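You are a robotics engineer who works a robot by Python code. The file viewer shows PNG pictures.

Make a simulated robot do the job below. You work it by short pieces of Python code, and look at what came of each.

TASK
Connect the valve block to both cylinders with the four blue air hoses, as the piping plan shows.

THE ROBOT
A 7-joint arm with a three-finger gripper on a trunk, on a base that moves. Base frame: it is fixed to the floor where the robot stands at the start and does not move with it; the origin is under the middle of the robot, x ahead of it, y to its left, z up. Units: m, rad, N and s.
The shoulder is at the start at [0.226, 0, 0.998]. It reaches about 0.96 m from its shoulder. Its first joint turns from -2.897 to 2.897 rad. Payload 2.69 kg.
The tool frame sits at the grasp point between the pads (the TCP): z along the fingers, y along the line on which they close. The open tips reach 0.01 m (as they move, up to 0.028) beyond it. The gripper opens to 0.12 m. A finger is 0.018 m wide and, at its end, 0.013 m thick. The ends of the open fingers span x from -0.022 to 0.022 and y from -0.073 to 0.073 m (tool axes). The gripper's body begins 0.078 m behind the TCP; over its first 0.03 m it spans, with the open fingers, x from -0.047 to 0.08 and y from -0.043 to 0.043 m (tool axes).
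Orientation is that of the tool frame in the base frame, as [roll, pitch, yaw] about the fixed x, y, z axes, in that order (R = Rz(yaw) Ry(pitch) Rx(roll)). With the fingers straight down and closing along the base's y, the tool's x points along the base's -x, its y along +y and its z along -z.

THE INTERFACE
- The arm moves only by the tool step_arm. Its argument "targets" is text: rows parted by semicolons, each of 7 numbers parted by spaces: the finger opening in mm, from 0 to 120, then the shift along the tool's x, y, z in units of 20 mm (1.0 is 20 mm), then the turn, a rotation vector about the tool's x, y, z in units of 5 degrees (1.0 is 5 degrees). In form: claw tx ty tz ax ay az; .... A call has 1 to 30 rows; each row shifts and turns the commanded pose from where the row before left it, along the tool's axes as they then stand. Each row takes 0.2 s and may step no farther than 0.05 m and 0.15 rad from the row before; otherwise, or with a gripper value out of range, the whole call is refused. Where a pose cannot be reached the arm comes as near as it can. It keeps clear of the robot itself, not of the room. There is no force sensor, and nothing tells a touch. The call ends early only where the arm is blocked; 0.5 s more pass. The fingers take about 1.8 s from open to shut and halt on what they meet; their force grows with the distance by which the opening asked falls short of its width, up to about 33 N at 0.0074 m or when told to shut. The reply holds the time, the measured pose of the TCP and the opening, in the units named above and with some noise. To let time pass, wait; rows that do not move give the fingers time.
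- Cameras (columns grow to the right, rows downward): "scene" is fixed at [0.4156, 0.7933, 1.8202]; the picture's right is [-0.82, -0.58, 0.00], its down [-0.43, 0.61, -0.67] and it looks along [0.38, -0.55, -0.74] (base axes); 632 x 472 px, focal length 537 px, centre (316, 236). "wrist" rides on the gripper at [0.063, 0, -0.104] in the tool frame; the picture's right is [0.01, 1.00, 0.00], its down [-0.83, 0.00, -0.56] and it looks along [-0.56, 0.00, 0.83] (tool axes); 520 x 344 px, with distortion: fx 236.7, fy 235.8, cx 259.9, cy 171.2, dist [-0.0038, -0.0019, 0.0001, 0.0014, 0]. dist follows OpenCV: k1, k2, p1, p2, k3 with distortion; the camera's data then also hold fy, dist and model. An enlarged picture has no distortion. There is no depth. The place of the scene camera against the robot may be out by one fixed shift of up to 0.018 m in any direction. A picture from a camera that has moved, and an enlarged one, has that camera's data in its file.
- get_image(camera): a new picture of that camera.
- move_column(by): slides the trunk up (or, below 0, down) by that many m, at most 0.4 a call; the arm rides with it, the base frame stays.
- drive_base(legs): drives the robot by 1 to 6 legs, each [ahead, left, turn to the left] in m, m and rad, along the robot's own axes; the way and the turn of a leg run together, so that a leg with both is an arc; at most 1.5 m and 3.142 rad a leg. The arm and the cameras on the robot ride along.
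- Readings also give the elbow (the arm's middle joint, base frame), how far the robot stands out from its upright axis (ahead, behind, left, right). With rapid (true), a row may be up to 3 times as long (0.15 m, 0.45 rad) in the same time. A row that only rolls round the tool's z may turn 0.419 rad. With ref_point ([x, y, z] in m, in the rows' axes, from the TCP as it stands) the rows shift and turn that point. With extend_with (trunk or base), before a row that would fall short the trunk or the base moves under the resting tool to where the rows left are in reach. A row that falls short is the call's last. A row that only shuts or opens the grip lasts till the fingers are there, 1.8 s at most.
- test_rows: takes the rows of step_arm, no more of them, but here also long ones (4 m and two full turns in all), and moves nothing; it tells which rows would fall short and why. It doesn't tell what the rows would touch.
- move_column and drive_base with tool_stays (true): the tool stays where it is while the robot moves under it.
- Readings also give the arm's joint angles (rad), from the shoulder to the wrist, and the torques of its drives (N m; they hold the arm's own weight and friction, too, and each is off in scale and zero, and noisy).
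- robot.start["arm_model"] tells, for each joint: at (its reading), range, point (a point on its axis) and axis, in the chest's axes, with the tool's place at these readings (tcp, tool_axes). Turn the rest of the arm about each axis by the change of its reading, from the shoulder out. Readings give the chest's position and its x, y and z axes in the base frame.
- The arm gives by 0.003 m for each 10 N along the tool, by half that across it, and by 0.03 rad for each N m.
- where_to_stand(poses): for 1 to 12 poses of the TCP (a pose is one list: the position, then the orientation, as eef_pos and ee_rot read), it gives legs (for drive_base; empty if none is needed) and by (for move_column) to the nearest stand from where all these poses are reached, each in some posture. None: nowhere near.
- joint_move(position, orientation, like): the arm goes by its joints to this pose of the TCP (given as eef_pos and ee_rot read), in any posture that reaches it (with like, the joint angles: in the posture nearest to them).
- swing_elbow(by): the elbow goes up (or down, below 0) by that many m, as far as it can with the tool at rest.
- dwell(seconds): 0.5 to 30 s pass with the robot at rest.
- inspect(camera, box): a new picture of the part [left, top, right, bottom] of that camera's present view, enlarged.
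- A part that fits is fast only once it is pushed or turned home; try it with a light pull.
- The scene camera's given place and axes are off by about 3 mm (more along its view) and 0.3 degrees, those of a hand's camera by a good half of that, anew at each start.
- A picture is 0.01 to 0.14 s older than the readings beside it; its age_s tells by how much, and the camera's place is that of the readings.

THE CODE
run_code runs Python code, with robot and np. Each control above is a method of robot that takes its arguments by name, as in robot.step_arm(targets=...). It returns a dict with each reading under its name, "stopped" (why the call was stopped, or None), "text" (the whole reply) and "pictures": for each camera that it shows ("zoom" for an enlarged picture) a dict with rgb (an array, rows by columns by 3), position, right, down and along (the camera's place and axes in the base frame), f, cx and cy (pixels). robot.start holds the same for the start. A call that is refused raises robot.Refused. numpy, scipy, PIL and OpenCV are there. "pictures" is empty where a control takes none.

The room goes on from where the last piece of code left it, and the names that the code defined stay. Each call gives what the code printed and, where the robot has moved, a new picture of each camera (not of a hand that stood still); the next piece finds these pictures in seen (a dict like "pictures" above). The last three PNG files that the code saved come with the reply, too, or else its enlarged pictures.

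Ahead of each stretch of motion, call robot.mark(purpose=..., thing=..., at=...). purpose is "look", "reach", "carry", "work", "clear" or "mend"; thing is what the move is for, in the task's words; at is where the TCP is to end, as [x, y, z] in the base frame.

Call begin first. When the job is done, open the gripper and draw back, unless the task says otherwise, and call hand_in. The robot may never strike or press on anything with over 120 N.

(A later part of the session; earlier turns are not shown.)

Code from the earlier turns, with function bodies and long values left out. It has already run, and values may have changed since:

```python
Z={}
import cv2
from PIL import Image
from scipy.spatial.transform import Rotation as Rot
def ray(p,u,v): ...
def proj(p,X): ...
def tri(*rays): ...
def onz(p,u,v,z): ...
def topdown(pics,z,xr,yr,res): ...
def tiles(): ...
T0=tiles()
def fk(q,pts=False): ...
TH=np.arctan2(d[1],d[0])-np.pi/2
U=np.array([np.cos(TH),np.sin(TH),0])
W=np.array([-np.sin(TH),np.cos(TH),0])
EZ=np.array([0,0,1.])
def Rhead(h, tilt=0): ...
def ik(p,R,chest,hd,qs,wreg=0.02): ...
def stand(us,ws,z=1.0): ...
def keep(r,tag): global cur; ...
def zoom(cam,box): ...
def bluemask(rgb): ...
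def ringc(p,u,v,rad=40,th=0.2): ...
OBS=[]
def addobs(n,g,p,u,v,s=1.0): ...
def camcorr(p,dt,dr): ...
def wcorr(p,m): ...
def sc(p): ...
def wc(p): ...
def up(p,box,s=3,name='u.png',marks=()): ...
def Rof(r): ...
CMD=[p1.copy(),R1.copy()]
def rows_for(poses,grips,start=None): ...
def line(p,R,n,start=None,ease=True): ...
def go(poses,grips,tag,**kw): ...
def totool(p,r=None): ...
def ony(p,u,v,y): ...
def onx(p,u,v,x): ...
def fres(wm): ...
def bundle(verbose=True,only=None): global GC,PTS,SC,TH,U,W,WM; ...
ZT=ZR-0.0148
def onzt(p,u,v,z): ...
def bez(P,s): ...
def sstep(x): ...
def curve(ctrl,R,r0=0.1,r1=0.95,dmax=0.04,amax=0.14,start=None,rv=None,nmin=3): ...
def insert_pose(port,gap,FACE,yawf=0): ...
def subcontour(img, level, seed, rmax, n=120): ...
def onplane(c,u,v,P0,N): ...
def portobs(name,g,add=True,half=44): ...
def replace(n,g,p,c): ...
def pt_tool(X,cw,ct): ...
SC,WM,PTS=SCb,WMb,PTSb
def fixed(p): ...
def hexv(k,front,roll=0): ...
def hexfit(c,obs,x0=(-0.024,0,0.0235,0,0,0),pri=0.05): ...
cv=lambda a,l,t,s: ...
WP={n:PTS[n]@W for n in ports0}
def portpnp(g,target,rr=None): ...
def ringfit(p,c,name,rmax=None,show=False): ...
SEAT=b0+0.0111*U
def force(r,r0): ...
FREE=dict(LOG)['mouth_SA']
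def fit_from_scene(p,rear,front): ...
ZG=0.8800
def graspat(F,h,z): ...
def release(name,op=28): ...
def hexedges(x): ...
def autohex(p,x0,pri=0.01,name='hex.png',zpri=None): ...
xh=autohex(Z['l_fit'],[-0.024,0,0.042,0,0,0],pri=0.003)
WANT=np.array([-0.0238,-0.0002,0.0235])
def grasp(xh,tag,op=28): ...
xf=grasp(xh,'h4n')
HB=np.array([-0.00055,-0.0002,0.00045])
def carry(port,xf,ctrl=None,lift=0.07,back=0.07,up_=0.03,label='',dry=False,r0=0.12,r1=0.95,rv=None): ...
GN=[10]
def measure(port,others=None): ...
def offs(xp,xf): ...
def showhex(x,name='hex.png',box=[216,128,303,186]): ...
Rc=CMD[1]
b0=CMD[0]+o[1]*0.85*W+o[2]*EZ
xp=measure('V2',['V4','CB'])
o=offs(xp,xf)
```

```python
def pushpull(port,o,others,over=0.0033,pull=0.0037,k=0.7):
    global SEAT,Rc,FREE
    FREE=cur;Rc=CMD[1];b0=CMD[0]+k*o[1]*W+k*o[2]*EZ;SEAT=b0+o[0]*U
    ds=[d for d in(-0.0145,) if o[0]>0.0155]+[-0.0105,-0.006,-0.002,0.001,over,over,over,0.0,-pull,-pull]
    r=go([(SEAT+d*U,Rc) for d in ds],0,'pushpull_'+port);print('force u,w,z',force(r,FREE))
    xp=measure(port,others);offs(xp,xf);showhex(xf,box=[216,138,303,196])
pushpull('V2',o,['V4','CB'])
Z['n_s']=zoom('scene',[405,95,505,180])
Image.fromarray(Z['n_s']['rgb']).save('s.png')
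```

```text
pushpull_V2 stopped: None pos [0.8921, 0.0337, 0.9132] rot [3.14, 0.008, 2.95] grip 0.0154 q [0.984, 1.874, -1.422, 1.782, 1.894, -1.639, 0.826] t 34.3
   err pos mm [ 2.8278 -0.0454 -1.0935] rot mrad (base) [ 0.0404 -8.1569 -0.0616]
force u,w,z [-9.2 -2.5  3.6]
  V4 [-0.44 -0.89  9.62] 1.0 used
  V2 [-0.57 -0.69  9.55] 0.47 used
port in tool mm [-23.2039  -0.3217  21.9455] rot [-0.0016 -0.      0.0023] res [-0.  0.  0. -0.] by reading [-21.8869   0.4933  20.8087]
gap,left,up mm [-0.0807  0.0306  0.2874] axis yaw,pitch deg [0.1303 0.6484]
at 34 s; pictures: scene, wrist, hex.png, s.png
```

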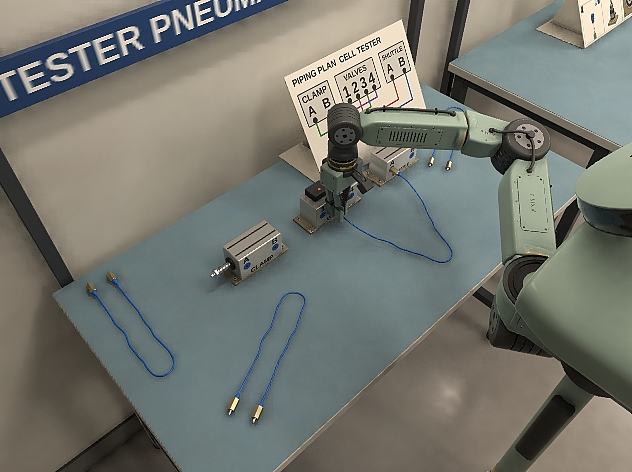

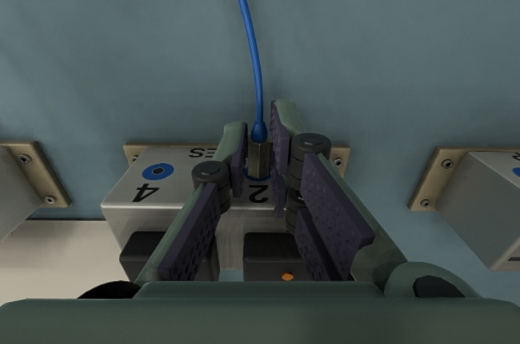

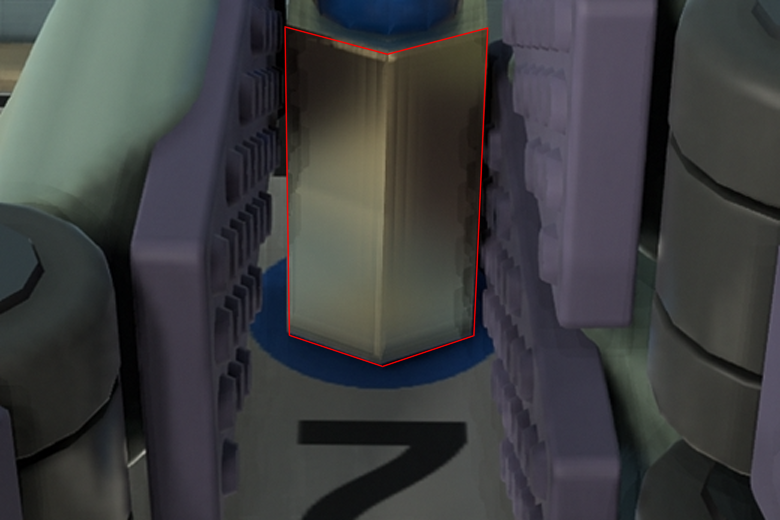

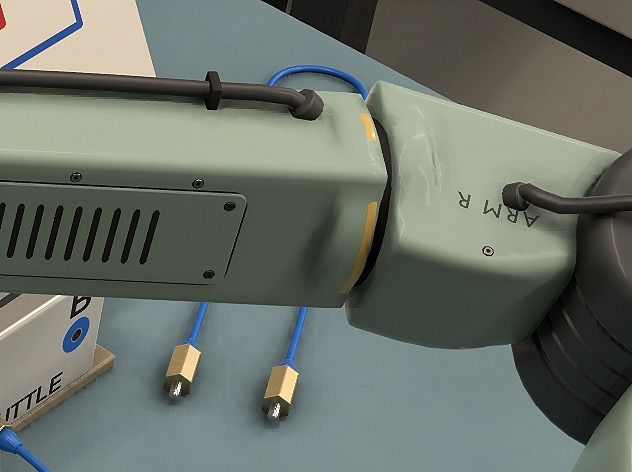

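```python
Z['o_s']=zoom('scene',[408,140,478,192])
up(Z['o_s'],[130,90,450,330],3,'u.png')
m=topdown([sc(robot.start['pictures']['scene'])]+[sc(t) for t in T0],0.8515,(0.4,1.35),(-0.8,0.8),0.001)
b=(bluemask(m)>0.22).astype(np.uint8);n,lab,st,cen=cv2.connectedComponentsWithStats(cv2.morphologyEx(b,cv2.MORPH_CLOSE,np.ones((3,3))))
for i in range(1,n):
    if st[i,4]>500:
        cs,_=cv2.findContours((lab==i).astype(np.uint8),cv2.RETR_EXTERNAL,cv2.CHAIN_APPROX_NONE);cc=cv2.approxPolyDP(cs[0],1.5,True)
        print(1.35-cen[i][1]/1000,0.8-cen[i][0]/1000,cv2.arcLength(cc,True)/2)
```

```text
1.0774647519582246 0.5206475195822455 594.3968160152435
1.0369333333333335 -0.45152888888888865 449.67057824134827
0.8408835000000001 -0.4700630000000001 544.8418651819229
0.8161346328195831 0.37731595648232097 567.7883830070496
0.6606837016574586 -0.21382320441988956 207.39504992961884
0.6099384328358209 -0.1981305970149253 164.68351364135742
at 34 s; pictures: u.png
```

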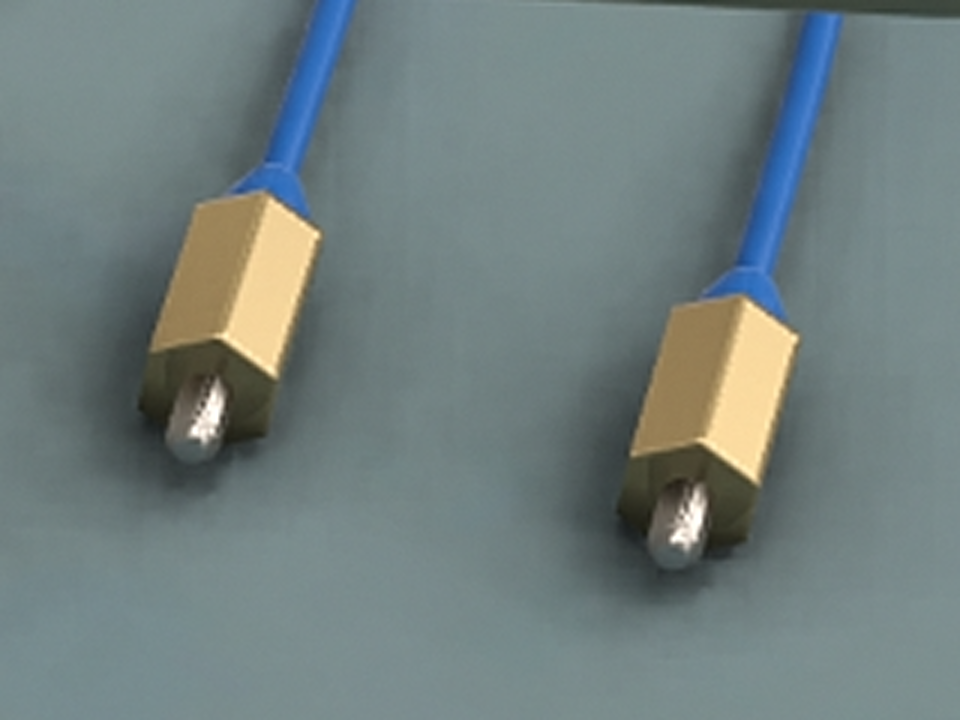

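```python
Ff,hf=fit_from_scene(Z['o_s'],cv((265,191),130,90,3),cv((218,334),130,90,3))
F,h=fit_from_scene(Z['o_s'],cv((743,295),130,90,3),cv((699,439),130,90,3))
def reach(F,h,tag,thing,op=28,opend=28,back=0.03,lift=0.08,down=0.09,dry=False,ctrl=None,r0=0.14,r1=0.9,rv=None):
    g=graspat(F,h,ZG+0.018)
    path=curve([CMD[0]-0.003*U+lift*EZ,CMD[0]-2*back*U+lift*EZ]+(ctrl or [])+[g+down*EZ,g],Rhead(h),r0=r0,r1=r1,rv=rv)
    grips=list(np.interp(np.arange(len(path)),[2,len(path)-3],[op,opend]))
    t=robot.test_rows(targets=rows_for(path,grips));print(len(path),t['text'])
    if dry or 'every row' not in t['text']:
        for p_,R_ in path:print(round(p_@U,3),round(p_@W,3),round(p_[2],3),round(np.degrees(np.arctan2(-R_[1,0],-R_[0,0]))))
        return None
    robot.mark(purpose='reach',thing=thing,at=graspat(F,h,ZG).tolist())
    go(path,grips,'pre_'+tag)
    p=zoom('wrist',[216,112,303,170]);return autohex(p,[-0.024,0,0.042,0,0,0],pri=0.003)
release('valve port 2')
xh=reach(F,h,'h3n','blue air hose (far right one), near fitting')
```

```text
front [ 0.8136 -0.2914  0.8642] heading 105.8333888338718 len 0.023342380539175433
front [ 0.7676 -0.3047  0.8642] heading 105.40473974468395 len 0.02322558926019395
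rel_valve port 2 stopped: None pos [0.8918, 0.0335, 0.9145] rot [-3.14, 0.001, 2.952] grip 0.0287 q [0.977, 1.874, -1.424, 1.773, 1.895, -1.648, 0.822] t 35.0
   err pos mm [-0.1168  0.2988  0.2065] rot mrad (base) [-1.7532 -0.6802  1.9313]
19 every row is in reach
pre_h3n stopped: None pos [0.7739, -0.329, 0.8953] rot [-3.138, 0.003, -1.298] grip 0.0287 q [1.405, 1.731, -1.424, 1.316, 1.695, -1.749, -2.108] t 39.2
   err pos mm [-0.1696 -0.6835 -2.7   ] rot mrad (base) [ 3.8518 -2.6591  3.9275]
hex face mm [-27.1711  -0.0857  42.5731] rot deg [6.4571 0.1961 1.3439] n 61 med res 1.14
at 39 s; pictures: scene, wrist, hex.png
```

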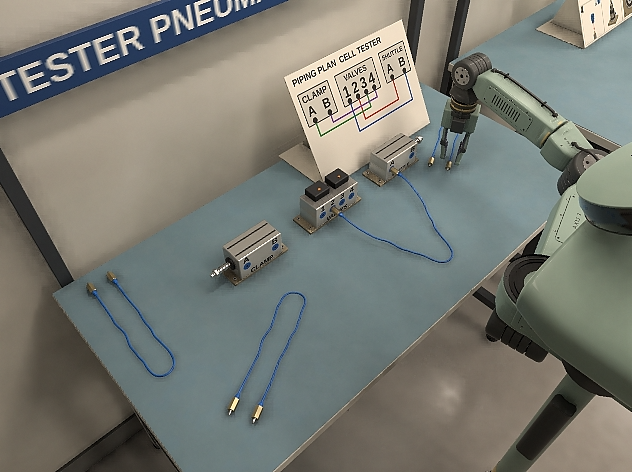

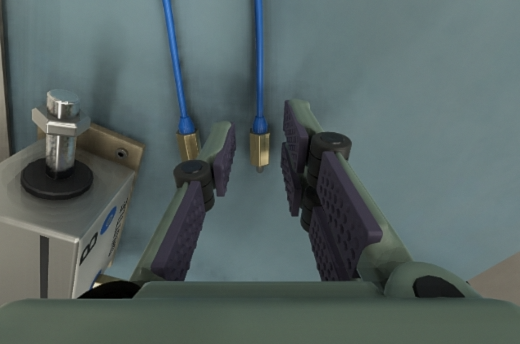

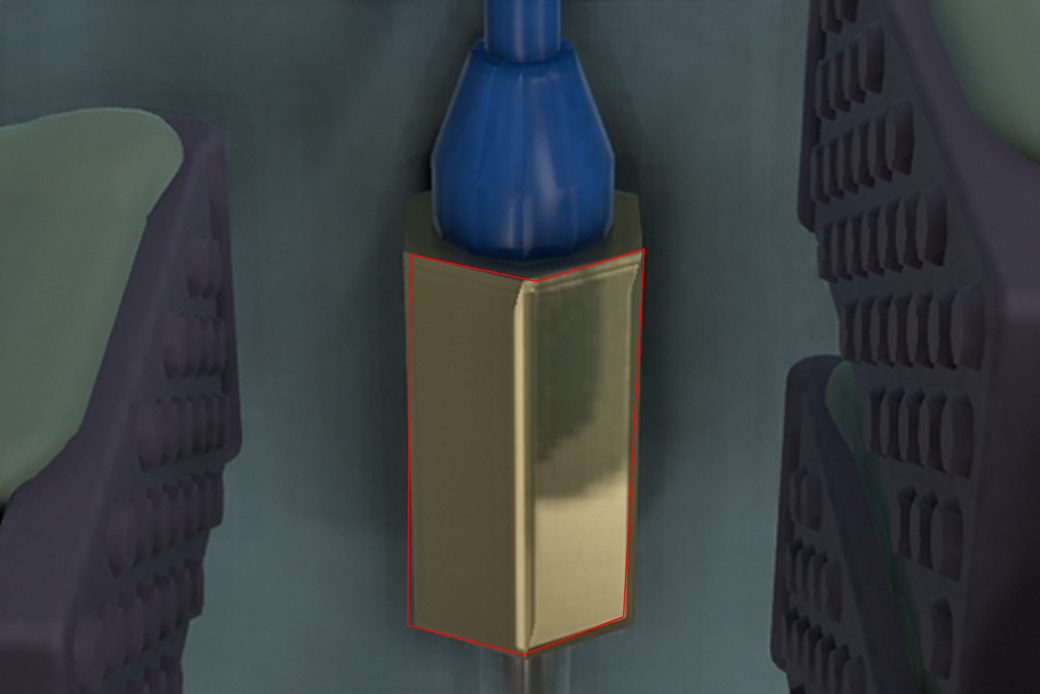

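```python
def manhex(box,pts,s=2,pri=0.003,z=0.04):
    p=zoom('wrist',box);keys=[(0,0),(-1,0),(1,0),(-2,0),(2,0),(0,1),(-1,1),(1,1)]
    ob=[(k,fr,cv(a,0,0,s)) for (k,fr),a in zip(keys,pts) if a is not None]
    return hexfit(fixed(p),ob,x0=(-0.024,0,z,0,0,0),pri=pri)
xh=manhex([216,112,303,170],[(525,281),(404,254),(643,252),(408,195),(639,195),(521,658),(409,626),(633,625)])
showhex(xh,box=[216,118,303,176])
```

```text
face mm [-26.3626   0.64    40.7287] rot deg [0.2694 0.0425 0.1297] rms 0.61 sd [0.1236 0.0421 0.2345] [0.2711 0.0814 0.106 ]
at 39 s; pictures: hex.png
```

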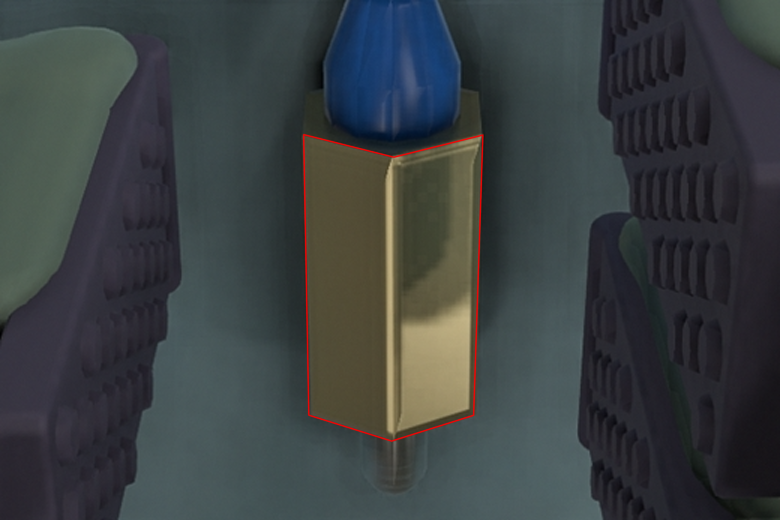

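```python
WANT=np.array([-0.0240,-0.0002,0.0238])
xf=grasp(xh,'h3n')
```

```text
grasp_h3n stopped: None pos [0.7735, -0.3258, 0.8796] rot [-3.138, 0.001, -1.298] grip 0.0156 q [1.421, 1.726, -1.452, 1.351, 1.7, -1.717, -2.094] t 40.8
   err pos mm [ 0.831   0.4023 -1.4755] rot mrad (base) [ 1.9247 -3.1942  3.9311]
hex face mm [-21.8412  -0.4979  22.8143] rot deg [7.1344 1.734  0.4971] n 58 med res 0.57
at 41 s; pictures: scene, wrist, hex.png
```

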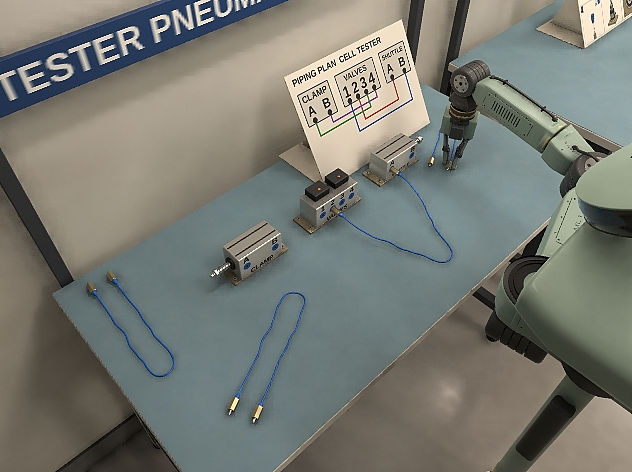

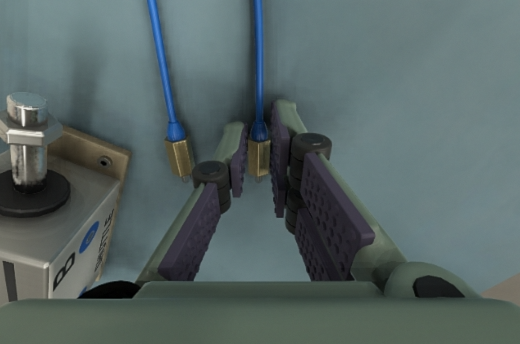

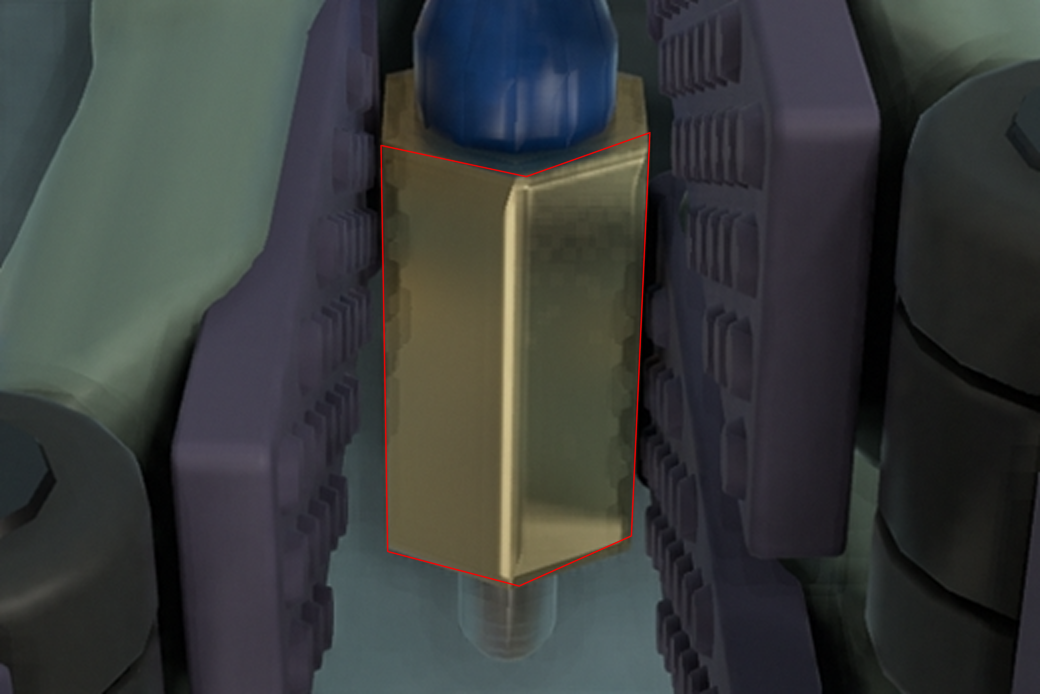

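```python
xf=manhex([216,128,303,186],[(517,179),(381,143),(649,145),(385,74),(643,77),(511,589),(388,549),(632,550)],z=0.0235,pri=0.005)
HB=np.array([-0.0002,-0.0002,0.0])
path=carry('V1',xf,ctrl=[0.70*U+0.10*W+0.955*EZ],lift=0.09,back=0.10,up_=0.035,r0=0.3,r1=0.97,dry=True)
def pr(path):
    for p_,R_ in path:print(round(p_@U,3),round(p_@W,3),round(p_[2],3),round(np.degrees(np.arctan2(-R_[1,0],-R_[0,0]))))
pr(path)
```

```text
face mm [-22.8873  -0.0399  23.6392] rot deg [0.4797 0.1899 0.5381] rms 0.42 sd [0.1141 0.0377 0.1916] [0.2384 0.12   0.0953]
21 every row is in reach
0.821 -0.16 0.897 105
0.812 -0.139 0.919 105
0.799 -0.106 0.933 105
0.788 -0.07 0.941 105
0.777 -0.034 0.946 100
0.77 -0.001 0.949 93
0.764 0.027 0.95 85
0.76 0.054 0.951 77
0.758 0.078 0.951 70
0.757 0.1 0.95 62
0.757 0.121 0.949 55
0.759 0.141 0.947 47
0.762 0.16 0.946 39
0.766 0.177 0.944 32
0.772 0.193 0.941 24
0.78 0.208 0.938 17
0.79 0.221 0.935 9
0.803 0.232 0.93 1
0.82 0.241 0.924 -6
0.836 0.245 0.919 -11
0.847 0.246 0.915 -11
at 41 s; pictures: scene, wrist, 155_zoom.png
```

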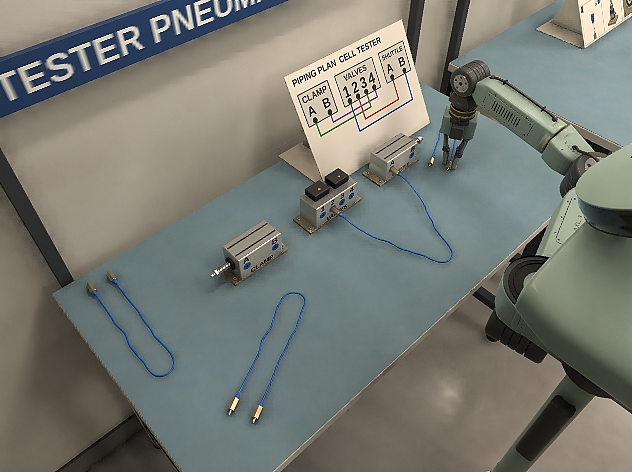

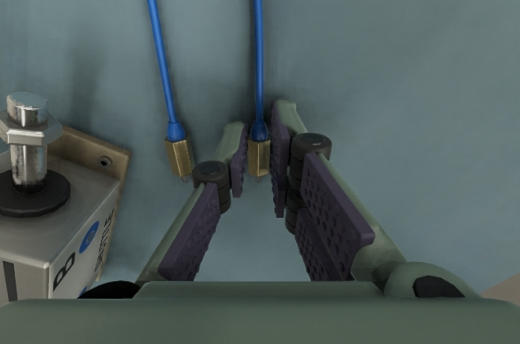

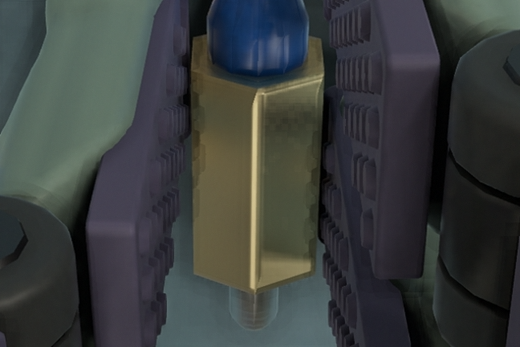

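```python
r=carry('V1',xf,ctrl=[0.70*U+0.10*W+0.955*EZ],lift=0.09,back=0.10,up_=0.035,r0=0.3,r1=0.97,label='valve port 1')
xp=measure('V1');o=offs(xp,xf);showhex(xf,box=[210,136,320,209])
Image.fromarray(zoom('scene',[300,120,480,255])['rgb']).save('s.png')
```

```text
21 every row is in reach
pre_V1 stopped: None pos [0.8789, 0.0716, 0.9149] rot [3.14, -0.001, 2.951] grip 0.0156 q [0.949, 1.883, -1.407, 1.845, 1.918, -1.637, 0.923] t 45.4
   err pos mm [-0.1516  1.7662 -0.3117] rot mrad (base) [1.7543 0.6776 2.9547]
  V2 [-2.99 -4.28  9.66] 0.18 
  V3 [-0.27  0.65  9.55] 1.0 used
  V4 [-0.1   0.66  9.55] 1.0 used
  CB [-1.25  0.5   9.55] 1.0 used
  V1 [-0.76  0.55  9.56] 1.0 used
port in tool mm [-43.7491  -1.8461  23.7366] rot [-0.0011 -0.      0.0019] res [ 0.  -0.1  0.  -0.   0.  -0.1 -0.   0.1] by reading [-42.5908  -2.2837  22.2813]
gap,left,up mm [20.6824 -1.3118 -0.1191] axis yaw,pitch deg [ 0.277 -0.246]
at 45 s; pictures: scene, wrist, hex.png, s.png
```

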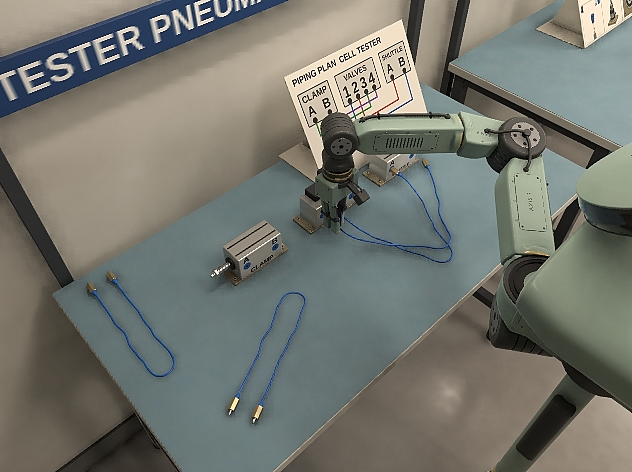

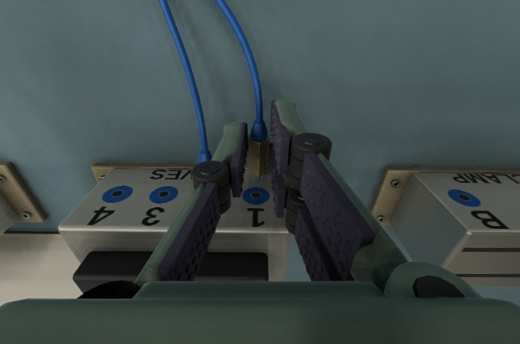

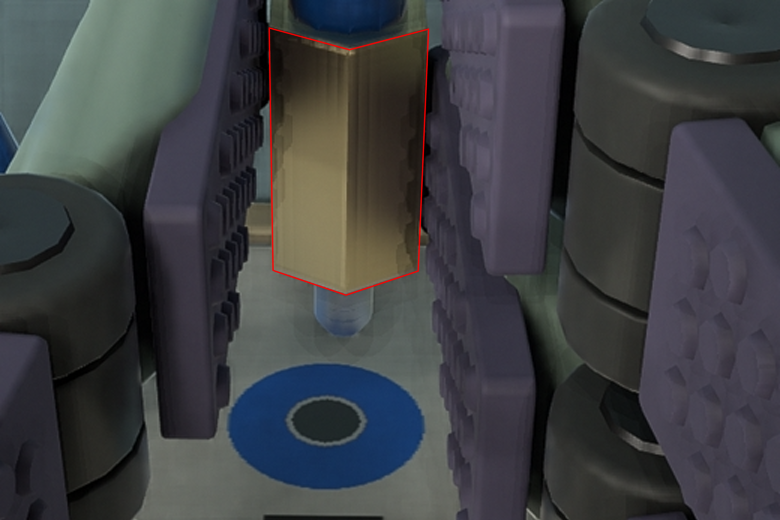

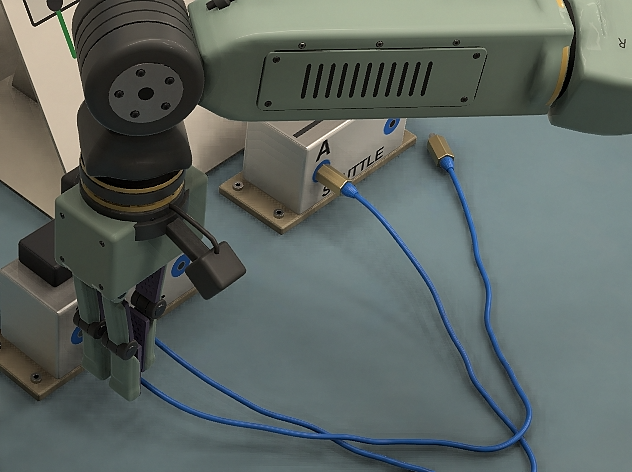

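```python
robot.mark(purpose='work',thing='blue air hose, fitting into valve port 1',at=(CMD[0]+o[0]*U).tolist())
pushpull('V1',o,['V3','V4','CB'],k=0.6)
Image.fromarray(zoom('scene',[390,145,460,197])['rgb']).save('s.png')
```

```text
pushpull_V1 stopped: None pos [0.8989, 0.0665, 0.9143] rot [3.139, 0.009, 2.954] grip 0.0156 q [0.915, 1.869, -1.419, 1.78, 1.89, -1.644, 0.89] t 47.7
   err pos mm [ 3.3731  0.86   -0.8403] rot mrad (base) [ 0.8409 -9.3282  5.9671]
force u,w,z [-6.2  0.1 -1.8]
  V3 [-0.92  0.41  9.59] 1.0 used
  V4 [-0.9   0.27  9.61] 1.0 used
  CB [-2.19  1.29  9.51] 1.0 used
  V1 [-1.23  0.67  9.57] 0.43 
port in tool mm [-22.8086  -0.5512  23.0953] rot [-0.0013 -0.     -0.0002] res [ 0.  0. -0. -0. -0. -0.] by reading [-21.7649  -1.1522  21.9213]
gap,left,up mm [-0.2788 -0.3163  0.541 ] axis yaw,pitch deg [0.3298 0.3262]
at 48 s; pictures: scene, wrist, hex.png, s.png
```

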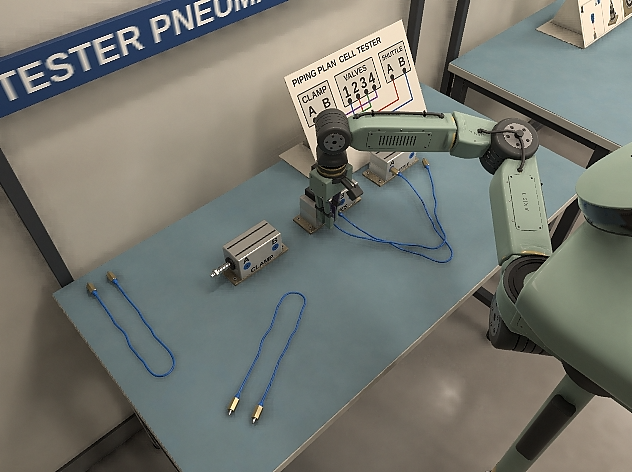

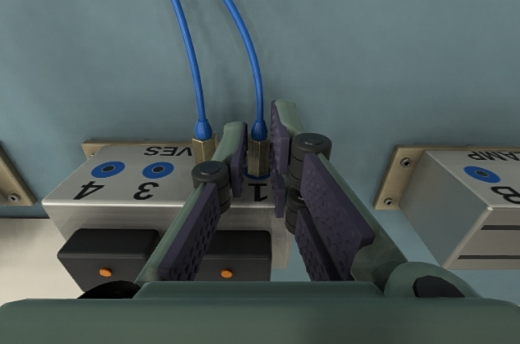

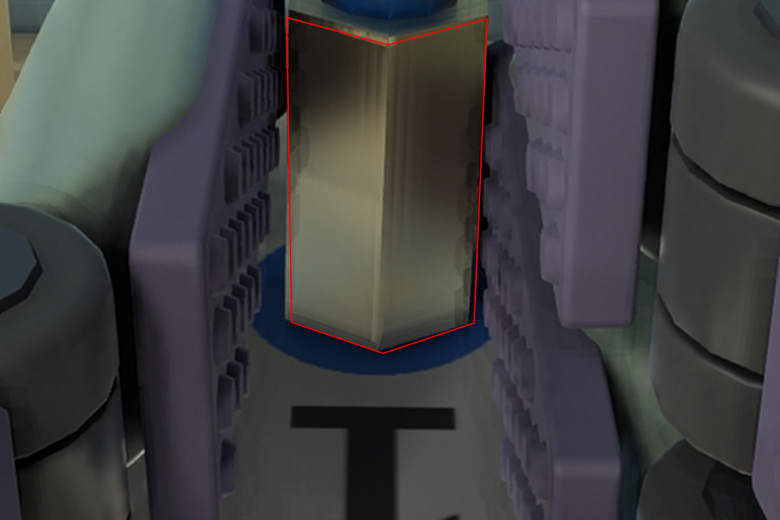

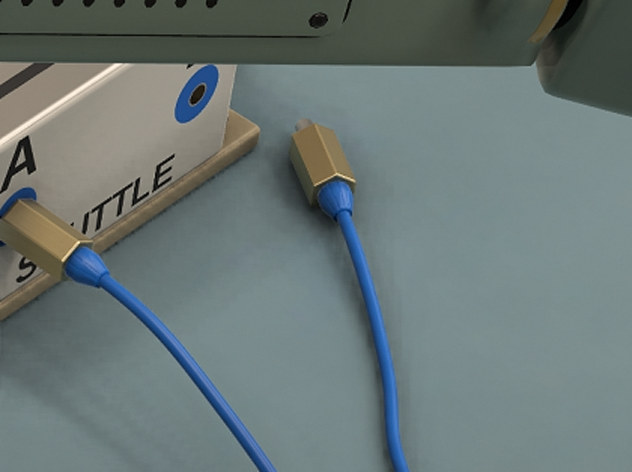

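```python
Z['p_s']=zoom('scene',[390,145,460,197]);up(Z['p_s'],[220,90,400,240],5,'u.png')
F,h=fit_from_scene(Z['p_s'],(338,176),(317,124));print(F@U,F@W)
c=sc(Z['p_s']);P=onz(c,259,129,ZT+0.006);print('plate corner',P@U,P@W)
P=onplane(c,221,149,PTS['SB'],U);print('block corner',P@U,P@W,P[2])
```

```text
front [ 0.8321 -0.2966  0.8642] heading -47.3440485307528 len 0.023985828731586643
0.874840735768731 -0.12278483999124079
plate corner 0.8909513057858578 -0.1170562824870082
block corner 0.8890679298875 -0.09596986271528941 0.8610459254839957
at 48 s; pictures: u.png
```

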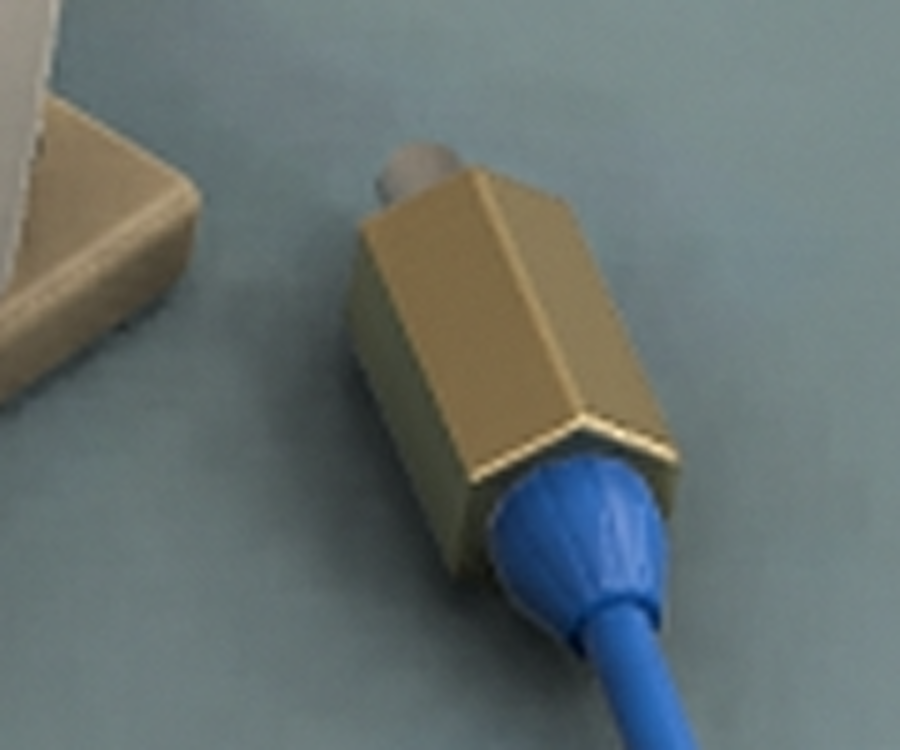

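```python
c=sc(Z['l_s'])
for nm,a in [('blk bottom FL',(160,325)),('blk top FL',(177,178)),('blk bottom FR',(392,168))]:
    P=onplane(c,*a,PTS['SB'],U);print(nm,P@U,P@W,P[2])
for nm,a,z in [('plate bottom FL',(122,371),ZT),('plate bottom FR',(421,171),ZT),('plate top FR',(424,152),ZT+0.008),('plate top FL',(123,357),ZT+0.008)]:
    P=onz(c,*a,z);print(nm,P@U,P@W,P[2])
import os,glob
print(sorted(os.listdir('.'))[:60])
Z['p_w']=zoom('wrist',[130,90,390,262])
up(Z['p_w'],[0,0,520,344],2,'u.png')
```

```text
blk bottom FL 0.8890679298875002 0.02162894871083028 0.8613164203741092
blk top FL 0.8890679298875 0.022688658198177464 0.9251443973456439
blk bottom FR 0.8890679298875002 -0.09681797253903622 0.8605663753009525
plate bottom FL 0.8903643606068473 0.03721077058789743 0.8495957246047844
plate bottom FR 0.8885735748528133 -0.1140775934306709 0.8495957246047843
plate top FR 0.8890494778342255 -0.11449391494495971 0.8575957246047843
plate top FL 0.889371029550373 0.0388650397885701 0.8575957246047843
['.link', '.mark', '.new', '.shown', 'hex.png', 'hex0.png', 'map.png', 'now.json', 'pics', 'port.png', 'printed.txt', 's.png', 'u.png', 'u2.png']
at 48 s; pictures: u.png
```

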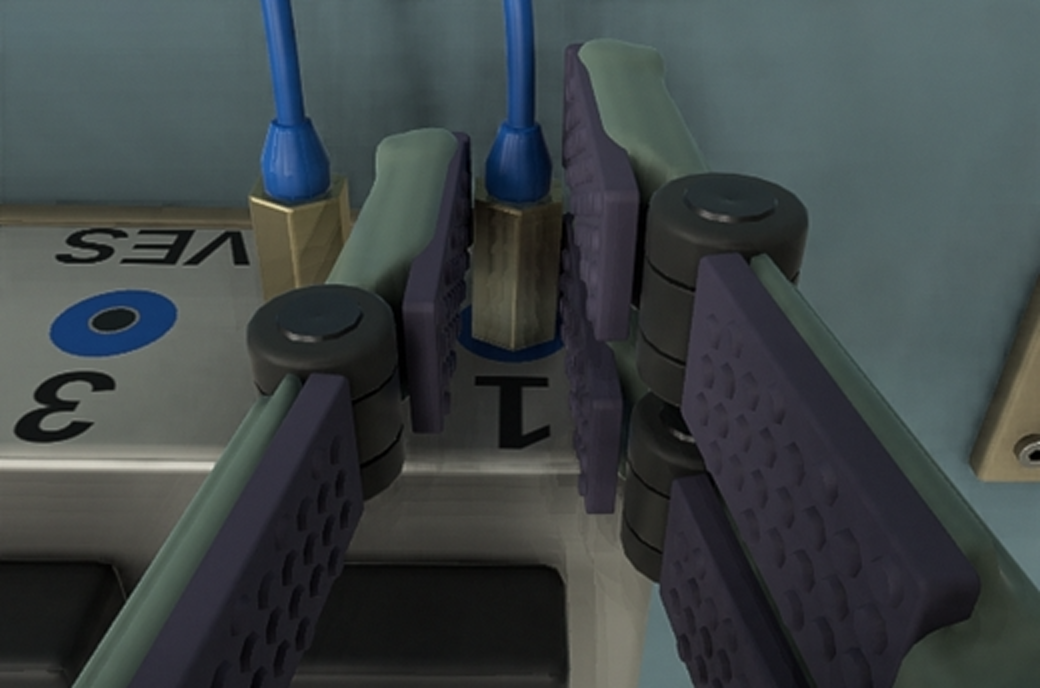

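```python
c=fixed(Z['p_w'])
for nm,a,x in [('tip outer',(663,58),.021),('tip pad',(566,48),.022),('distal outer',(706,170),.021),('cap c',(730,203),.024),('cap outer',(808,222),.023),('prox outer a',(772,260),.02),('prox outer b',(1038,612),.02),('L tip outer',(376,145),.008),('L cap outer',(248,335),.010)]:
    print(nm,onx(c,a[0]/2,a[1]/2,x)*1000)
def clear(hd,off,op):
    f=np.array([np.cos(hd),np.sin(hd)]);l=np.array([-f[1],f[0]]);Fp=np.array([F@U,F@W]);T=Fp-0.0245*f+off*l
    def dist(p,u0,w0):
        du=u0-p[0];dw=w0-p[1];return np.hypot(du,dw) if du>0 and dw>0 else max(du,dw)
    tip=min(dist(T+x*f+(op/2+0.0125)*l,0.888,-0.115) for x in np.linspace(-.022,.022,23))
    kn=min(dist(T+x*f+(op/2+0.0175)*l,0.8895,-0.0965) for x in np.linspace(-.024,.024,25))
    pr_=min(dist(T+x*f+(op/2+0.019)*l,0.8895,-0.0965) for x in np.linspace(-.022,.022,25))
    return np.round([tip*1000,kn*1000,pr_*1000],1)
for dh in(0,4,8):
    for off,op in[(0,.022),(-0.002,.024),(-0.002,.022),(-0.003,.024)]:print(dh,off,op,clear(h-TH+np.radians(dh),off,op))
```

```text
tip outer [21.     20.0522 23.613 ]
tip pad [22.      6.8086 24.6658]
distal outer [ 21.      19.7998 -12.956 ]
cap c [ 24.      19.3253 -26.7213]
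cap outer [ 23.      26.1286 -28.476 ]
prox outer a [ 20.      22.9882 -30.0902]
prox outer b [ 20.      28.9141 -69.3495]
L tip outer [  8.     -20.2354  24.1209]
L cap outer [ 10.     -26.2557 -27.5264]
0 0 0.022 [1.5 1.7 0.5]
0 -0.002 0.024 [2.1 2.6 1.3]
0 -0.002 0.022 [2.6 3.5 2.1]
0 -0.003 0.024 [2.6 3.5 2.1]
4 0 0.022 [2.9 1.8 1. ]
4 -0.002 0.024 [3.5 2.7 1.6]
4 -0.002 0.022 [4.  3.7 2.4]
4 -0.003 0.024 [4.  3.7 2.4]
8 0 0.022 [4.4 2.  2.9]
8 -0.002 0.024 [4.9 2.9 3.4]
8 -0.002 0.022 [5.4 3.8 3.9]
8 -0.003 0.024 [5.4 3.8 3.9]
at 48 s; pictures: none, as the robot has not moved
```

```python
def handpts(op):
    P=[]
    for xs,sg in(((-.022,-.013,0,.013,.022),1),((-.009,0,.009),-1)):
        for x in xs:
            for y,z in[(0,.0277),(.008,.0277),(.0125,.024),(.0125,0),(.0125,-.015),(0,0),(.0175,-.044),(.021,-.07)]:P.append([x,sg*(op/2+y),z])
            for y,z in[(.0185,-.027),(.0115,-.020),(.0165,-.022)]:P.append([x*1.0+np.sign(x)*.002*(abs(x)>.02 or sg<0),sg*(op/2+y),z])
    for x in(-.047,.047):
        for y in(-.043,0,.043):P.append([x,y,-.078])
    for y in(-.02,.02):P.append([-.085,y,-.085]);P.append([.085,y,-.085])
    return np.array(P)
BOX={'shuttle':([0.8895,-0.0968,0.85],[0.95,0.0225,0.925]),'shplate':([0.888,-0.115,0.85],[0.95,0.039,0.859]),'rod':([0.905,-0.165,0.875],[0.93,-0.09,0.90]),
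 'valve':([0.8895,0.127,0.85],[0.95,0.268,0.927]),'vplate':([0.888,0.11,0.85],[0.95,0.285,0.859]),'sol':([0.90,0.135,0.92],[0.945,0.26,0.95]),
 'clamp':([0.8895,0.373,0.85],[0.95,0.492,0.925]),'cplate':([0.888,0.355,0.85],[0.95,0.51,0.859])}
def addfit(n):w=WP[n];BOX[n]=([0.865,w-0.0075,0.885],[0.889,w+0.0075,0.9005]);BOX[n+'cone']=([0.84,w-0.005,0.885],[0.865,w+0.005,0.8975])
for n in('SA','V2','V1'):addfit(n)
def clearance(path,grips,held=False,start=None):
    full=[start or tuple(CMD)]+list(path);gr=[grips[0]]+list(grips);best={}
    for i in range(len(path)):
        for s in(0.25,0.5,0.75,1):
            p=full[i][0]*(1-s)+full[i+1][0]*s;R=full[i][1]@Rot.from_rotvec(s*Rot.from_matrix(full[i][1].T@full[i+1][1]).as_rotvec()).as_matrix()
            P=handpts(max(15.4,gr[i+1])/1000)
            if held:P=np.r_[P,[[-0.0345,0,0.0235],[-.024,.0075,.031],[-.024,-.0075,.031]]]
            P=p+P@R.T;Q=np.c_[P@U,P@W,P[:,2]]
            for n,(lo,hi) in BOX.items():
                d=np.maximum(np.array(lo)-Q,Q-np.array(hi));dd=(np.linalg.norm(np.maximum(d,0),axis=1)+np.minimum(d.max(1),0)).min()
                if n not in best or dd<best[n][0]:best[n]=(dd,i)
    print({n:(round(v[0]*1000,1),v[1]) for n,v in best.items() if v[0]<0.02})
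F,h=fit_from_scene(Z['p_s'],cv((584,415),220,90,5),cv((478,168),220,90,5))
f=np.array([np.cos(h),np.sin(h),0]);lft=np.cross(EZ,f)
Rg=Rot.from_rotvec(f*np.radians(5)).as_matrix()@Rhead(h);print('hand top leans',(-Rg[:,2])@lft)
WANT3=np.array([-0.0255,0.002,0.0238]);Fc=F-0.0075*EZ
g3=Fc-Rg@WANT3;gpre=g3+0.018*EZ
st=(SEAT-0.001*U,Rc)
path=curve([st[0]+0.09*EZ,st[0]-0.08*U+0.06*EZ,gpre-0.07*U+0.09*EZ,gpre-0.02*U-0.005*W+0.07*EZ,gpre],Rg,r0=0.2,r1=0.85,start=st)
grips=[20,20]+[23]*(len(path)-2)
pr(path);clearance(path+[(g3,Rg)],grips+[23],start=st)
```

```text
front [ 0.8331 -0.297   0.8642] heading -46.40943556349811 len 0.022856574226711914
hand top leans -0.08715574274765817
0.865 0.245 0.932 -11
0.854 0.236 0.96 -11
0.837 0.206 0.974 -13
0.825 0.171 0.979 -17
0.817 0.135 0.98 -20
0.812 0.097 0.98 -24
0.809 0.06 0.978 -28
0.809 0.023 0.976 -31
0.81 -0.015 0.972 -35
0.815 -0.051 0.965 -39
0.824 -0.086 0.954 -43
0.839 -0.11 0.931 -46
0.849 -0.112 0.909 -46
0.853 -0.112 0.898 -46
{'shuttle': (np.float64(6.2), 14), 'shplate': (np.float64(2.5), 14), 'rod': (np.float64(18.4), 14), 'valve': (np.float64(1.3), 0), 'sol': (np.float64(11.8), 0), 'V2': (np.float64(1.2), 0), 'V2cone': (np.float64(3.7), 0), 'V1': (np.float64(1.6), 0), 'V1cone': (np.float64(4.0), 0)}
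at 48 s; pictures: none, as the robot has not moved
```

```python
print(robot.test_rows(targets=rows_for([st]+path,[20]+grips))['text'])
release('valve port 1',op=20)
robot.mark(purpose='reach',thing='blue air hose (far right one), free fitting',at=g3.tolist())
r=go(path,grips,'pre_h3f')
p=zoom('wrist',[216,112,303,170]);xh=autohex(p,[-0.0255,0.003,0.042,-0.087,0,0],pri=0.003)
Image.fromarray(zoom('scene',[385,130,465,190])['rgb']).save('s.png')
```

```text
every row is in reach
rel_valve port 1 stopped: None pos [0.8991, 0.0659, 0.9132] rot [-3.138, 0.004, 2.953] grip 0.0205 q [0.909, 1.871, -1.424, 1.778, 1.89, -1.648, 0.892] t 48.4
   err pos mm [ 0.9285  0.8042 -1.9403] rot mrad (base) [-4.2869 -3.2449  4.9483]
pre_h3f stopped: None pos [0.8141, -0.2793, 0.8964] rot [3.059, -0.002, 2.332] grip 0.0223 q [1.365, 1.742, -1.421, 1.377, 1.78, -1.698, 0.66] t 51.7
   err pos mm [ 1.4843  2.0493 -1.8021] rot mrad (base) [-1.775   4.7638  0.4095]
hex face mm [-29.421   -0.4991  47.1897] rot deg [-1.1581 -1.8407 -0.3984] n 56 med res 0.52
at 52 s; pictures: scene, wrist, hex.png, s.png
```

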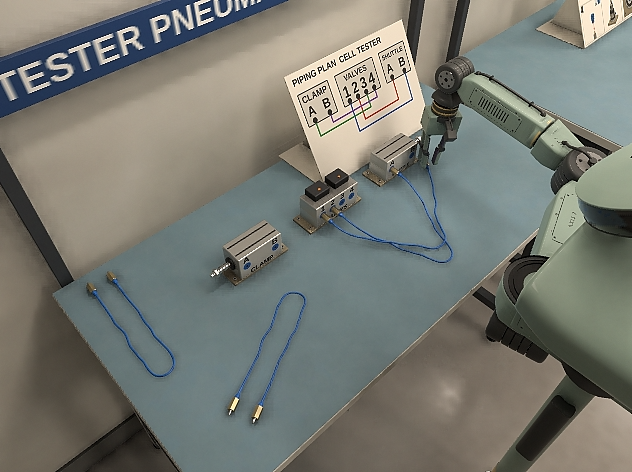

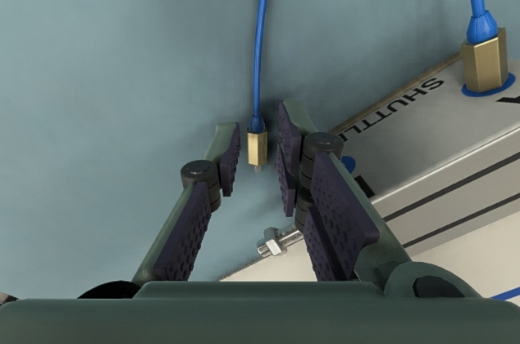

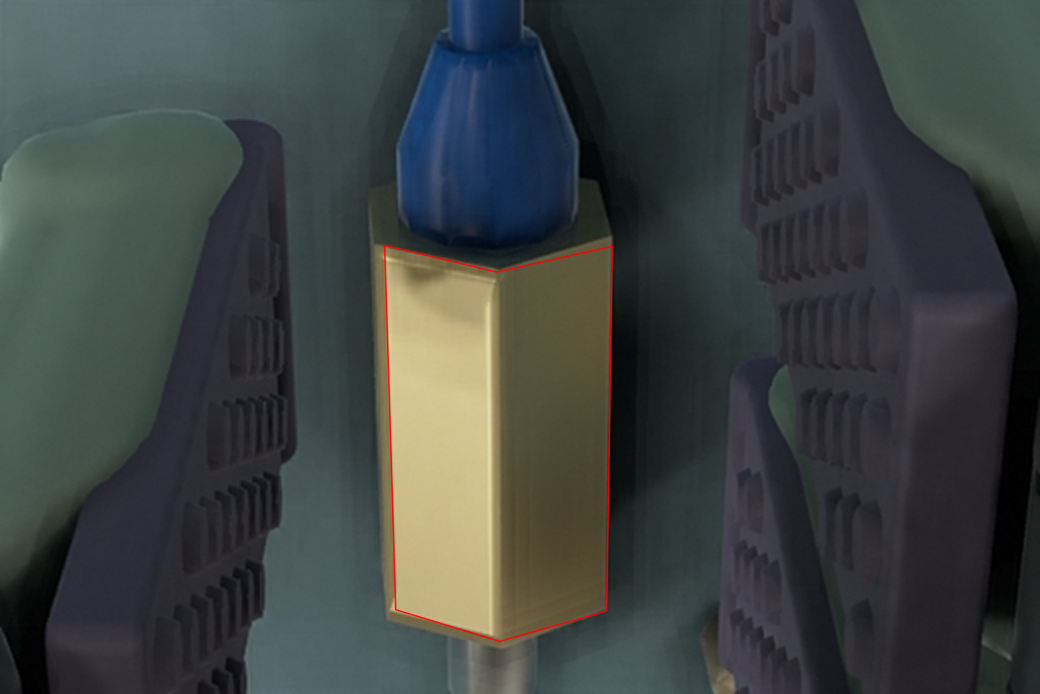

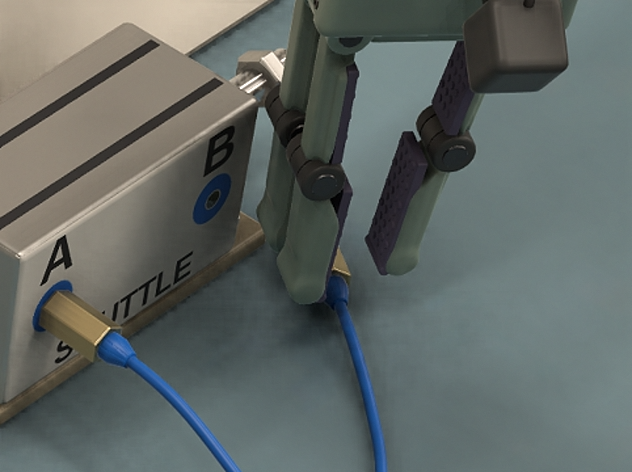

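```python
xh=manhex([216,112,303,170],[(497,269),(371,245),(613,241),(370,188),(597,181),(501,648),(388,619),(608,612)],pri=0.005)
showhex(xh,box=[216,118,303,176])
Rt=Rof(cur);D=Rt@(xh[:3]-WANT3);print('step f,l,z mm',D@f*1000,D@lft*1000,D[2]*1000)
```

```text
face mm [-25.9375  -0.9849  41.1752] rot deg [ 3.5242  0.0714 -0.6144] rms 0.74 sd [0.1278 0.042  0.238 ] [0.2715 0.1247 0.1059]
step f,l,z mm 0.40300839724188836 -1.5410823177034887 -17.563032311165255
at 52 s; pictures: hex.png
```

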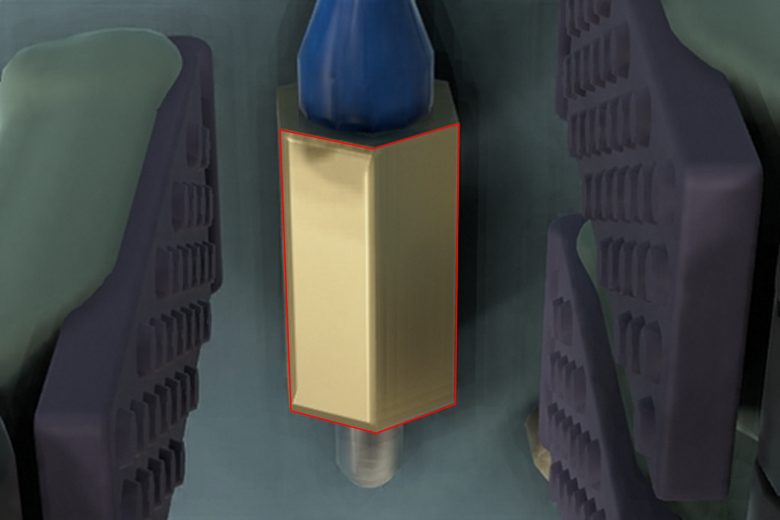

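```python
tgt=CMD[0]-0.0008*lft-0.0173*EZ;Rn=CMD[1];r0_=cur
r=go([(tgt+0.008*EZ,Rn),(tgt+0.002*EZ,Rn),(tgt,Rn),(tgt,Rn),(tgt,Rn)],[23,23,23,23,0],'grasp_h3f');print(force(r,r0_))
p=zoom('wrist',[216,128,303,186]);up(p,[0,0,520,347],2,'u.png')
Image.fromarray(zoom('scene',[385,130,465,190])['rgb']).save('s.png')
```

```text
grasp_h3f stopped: None pos [0.8135, -0.2811, 0.8798] rot [3.059, -0.001, 2.332] grip 0.0153 q [1.375, 1.719, -1.445, 1.395, 1.763, -1.669, 0.658] t 53.3
   err pos mm [ 1.4637  0.8009 -1.1021] rot mrad (base) [-2.4991  4.0742  0.4071]
[-0.1  0.4 -0.5]
at 53 s; pictures: scene, wrist, u.png, s.png
```

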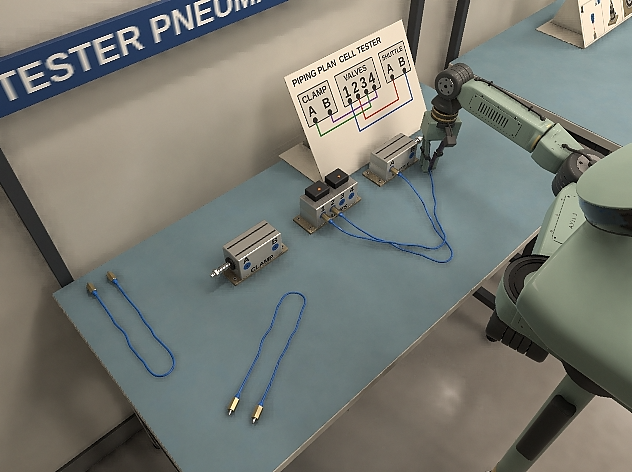

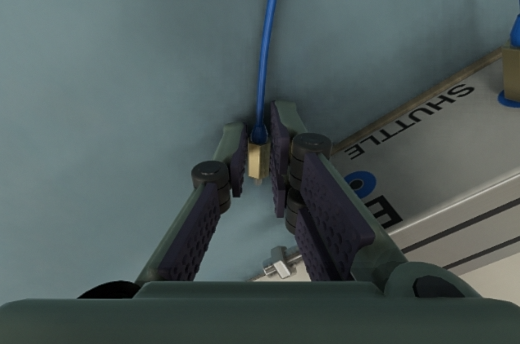

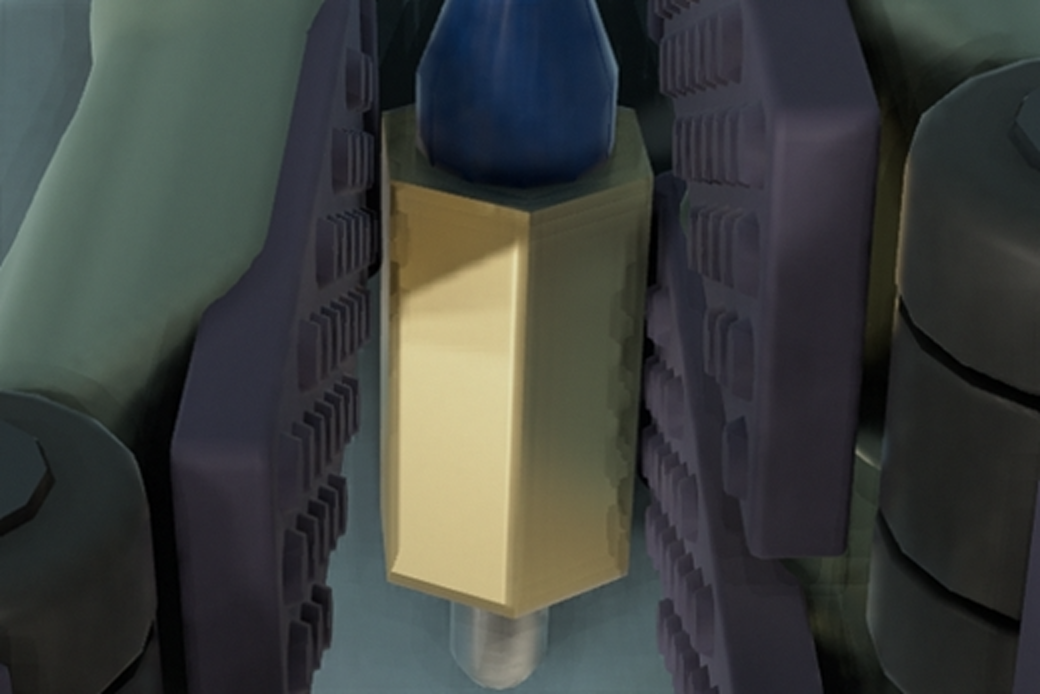

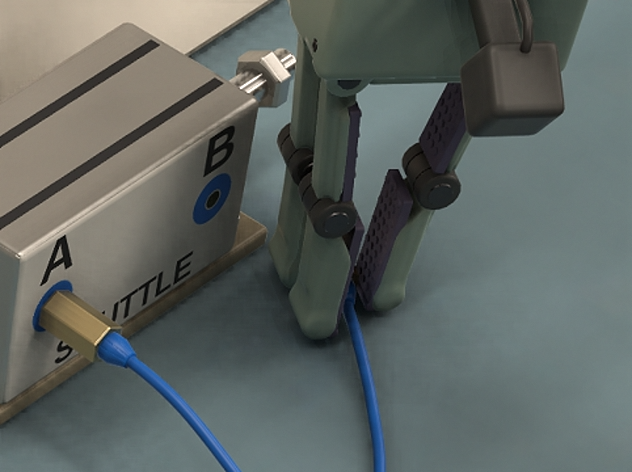

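```python
xf=manhex([216,128,303,186],[(528,212),(390,181),(653,176),(383,113),(634,108),(513,618),(389,581),(628,574)],z=0.0235,pri=0.005)
pi,Ri=insert_pose(PTS['SB'],0.019,xf[:3]+HB,-xf[5]);pi=pi-0.001*EZ
path=curve([CMD[0]-0.015*U+0.03*EZ,pi-0.025*U+0.003*EZ,pi],Ri,r0=0.15,r1=0.95,dmax=0.02,amax=0.12)
pr(path);clearance(path,[0]*len(path),held=True);print(robot.test_rows(targets=rows_for(path,[0]*len(path)))['text'])
```

```text
face mm [-25.118   -0.401   24.2096] rot deg [ 4.8608 -0.0025  1.4449] rms 0.4 sd [0.1195 0.038  0.1957] [0.2398 0.1202 0.0969]
0.849 -0.112 0.888 -46
0.842 -0.108 0.899 -44
0.837 -0.102 0.906 -38
0.834 -0.096 0.91 -32
0.832 -0.091 0.913 -26
0.832 -0.086 0.915 -20
0.835 -0.081 0.916 -15
0.84 -0.079 0.916 -11
0.845 -0.078 0.916 -10
{'shuttle': (np.float64(10.3), 8), 'shplate': (np.float64(6.1), 0)}
every row is in reach
at 53 s; pictures: scene, wrist, 192_zoom.png
```

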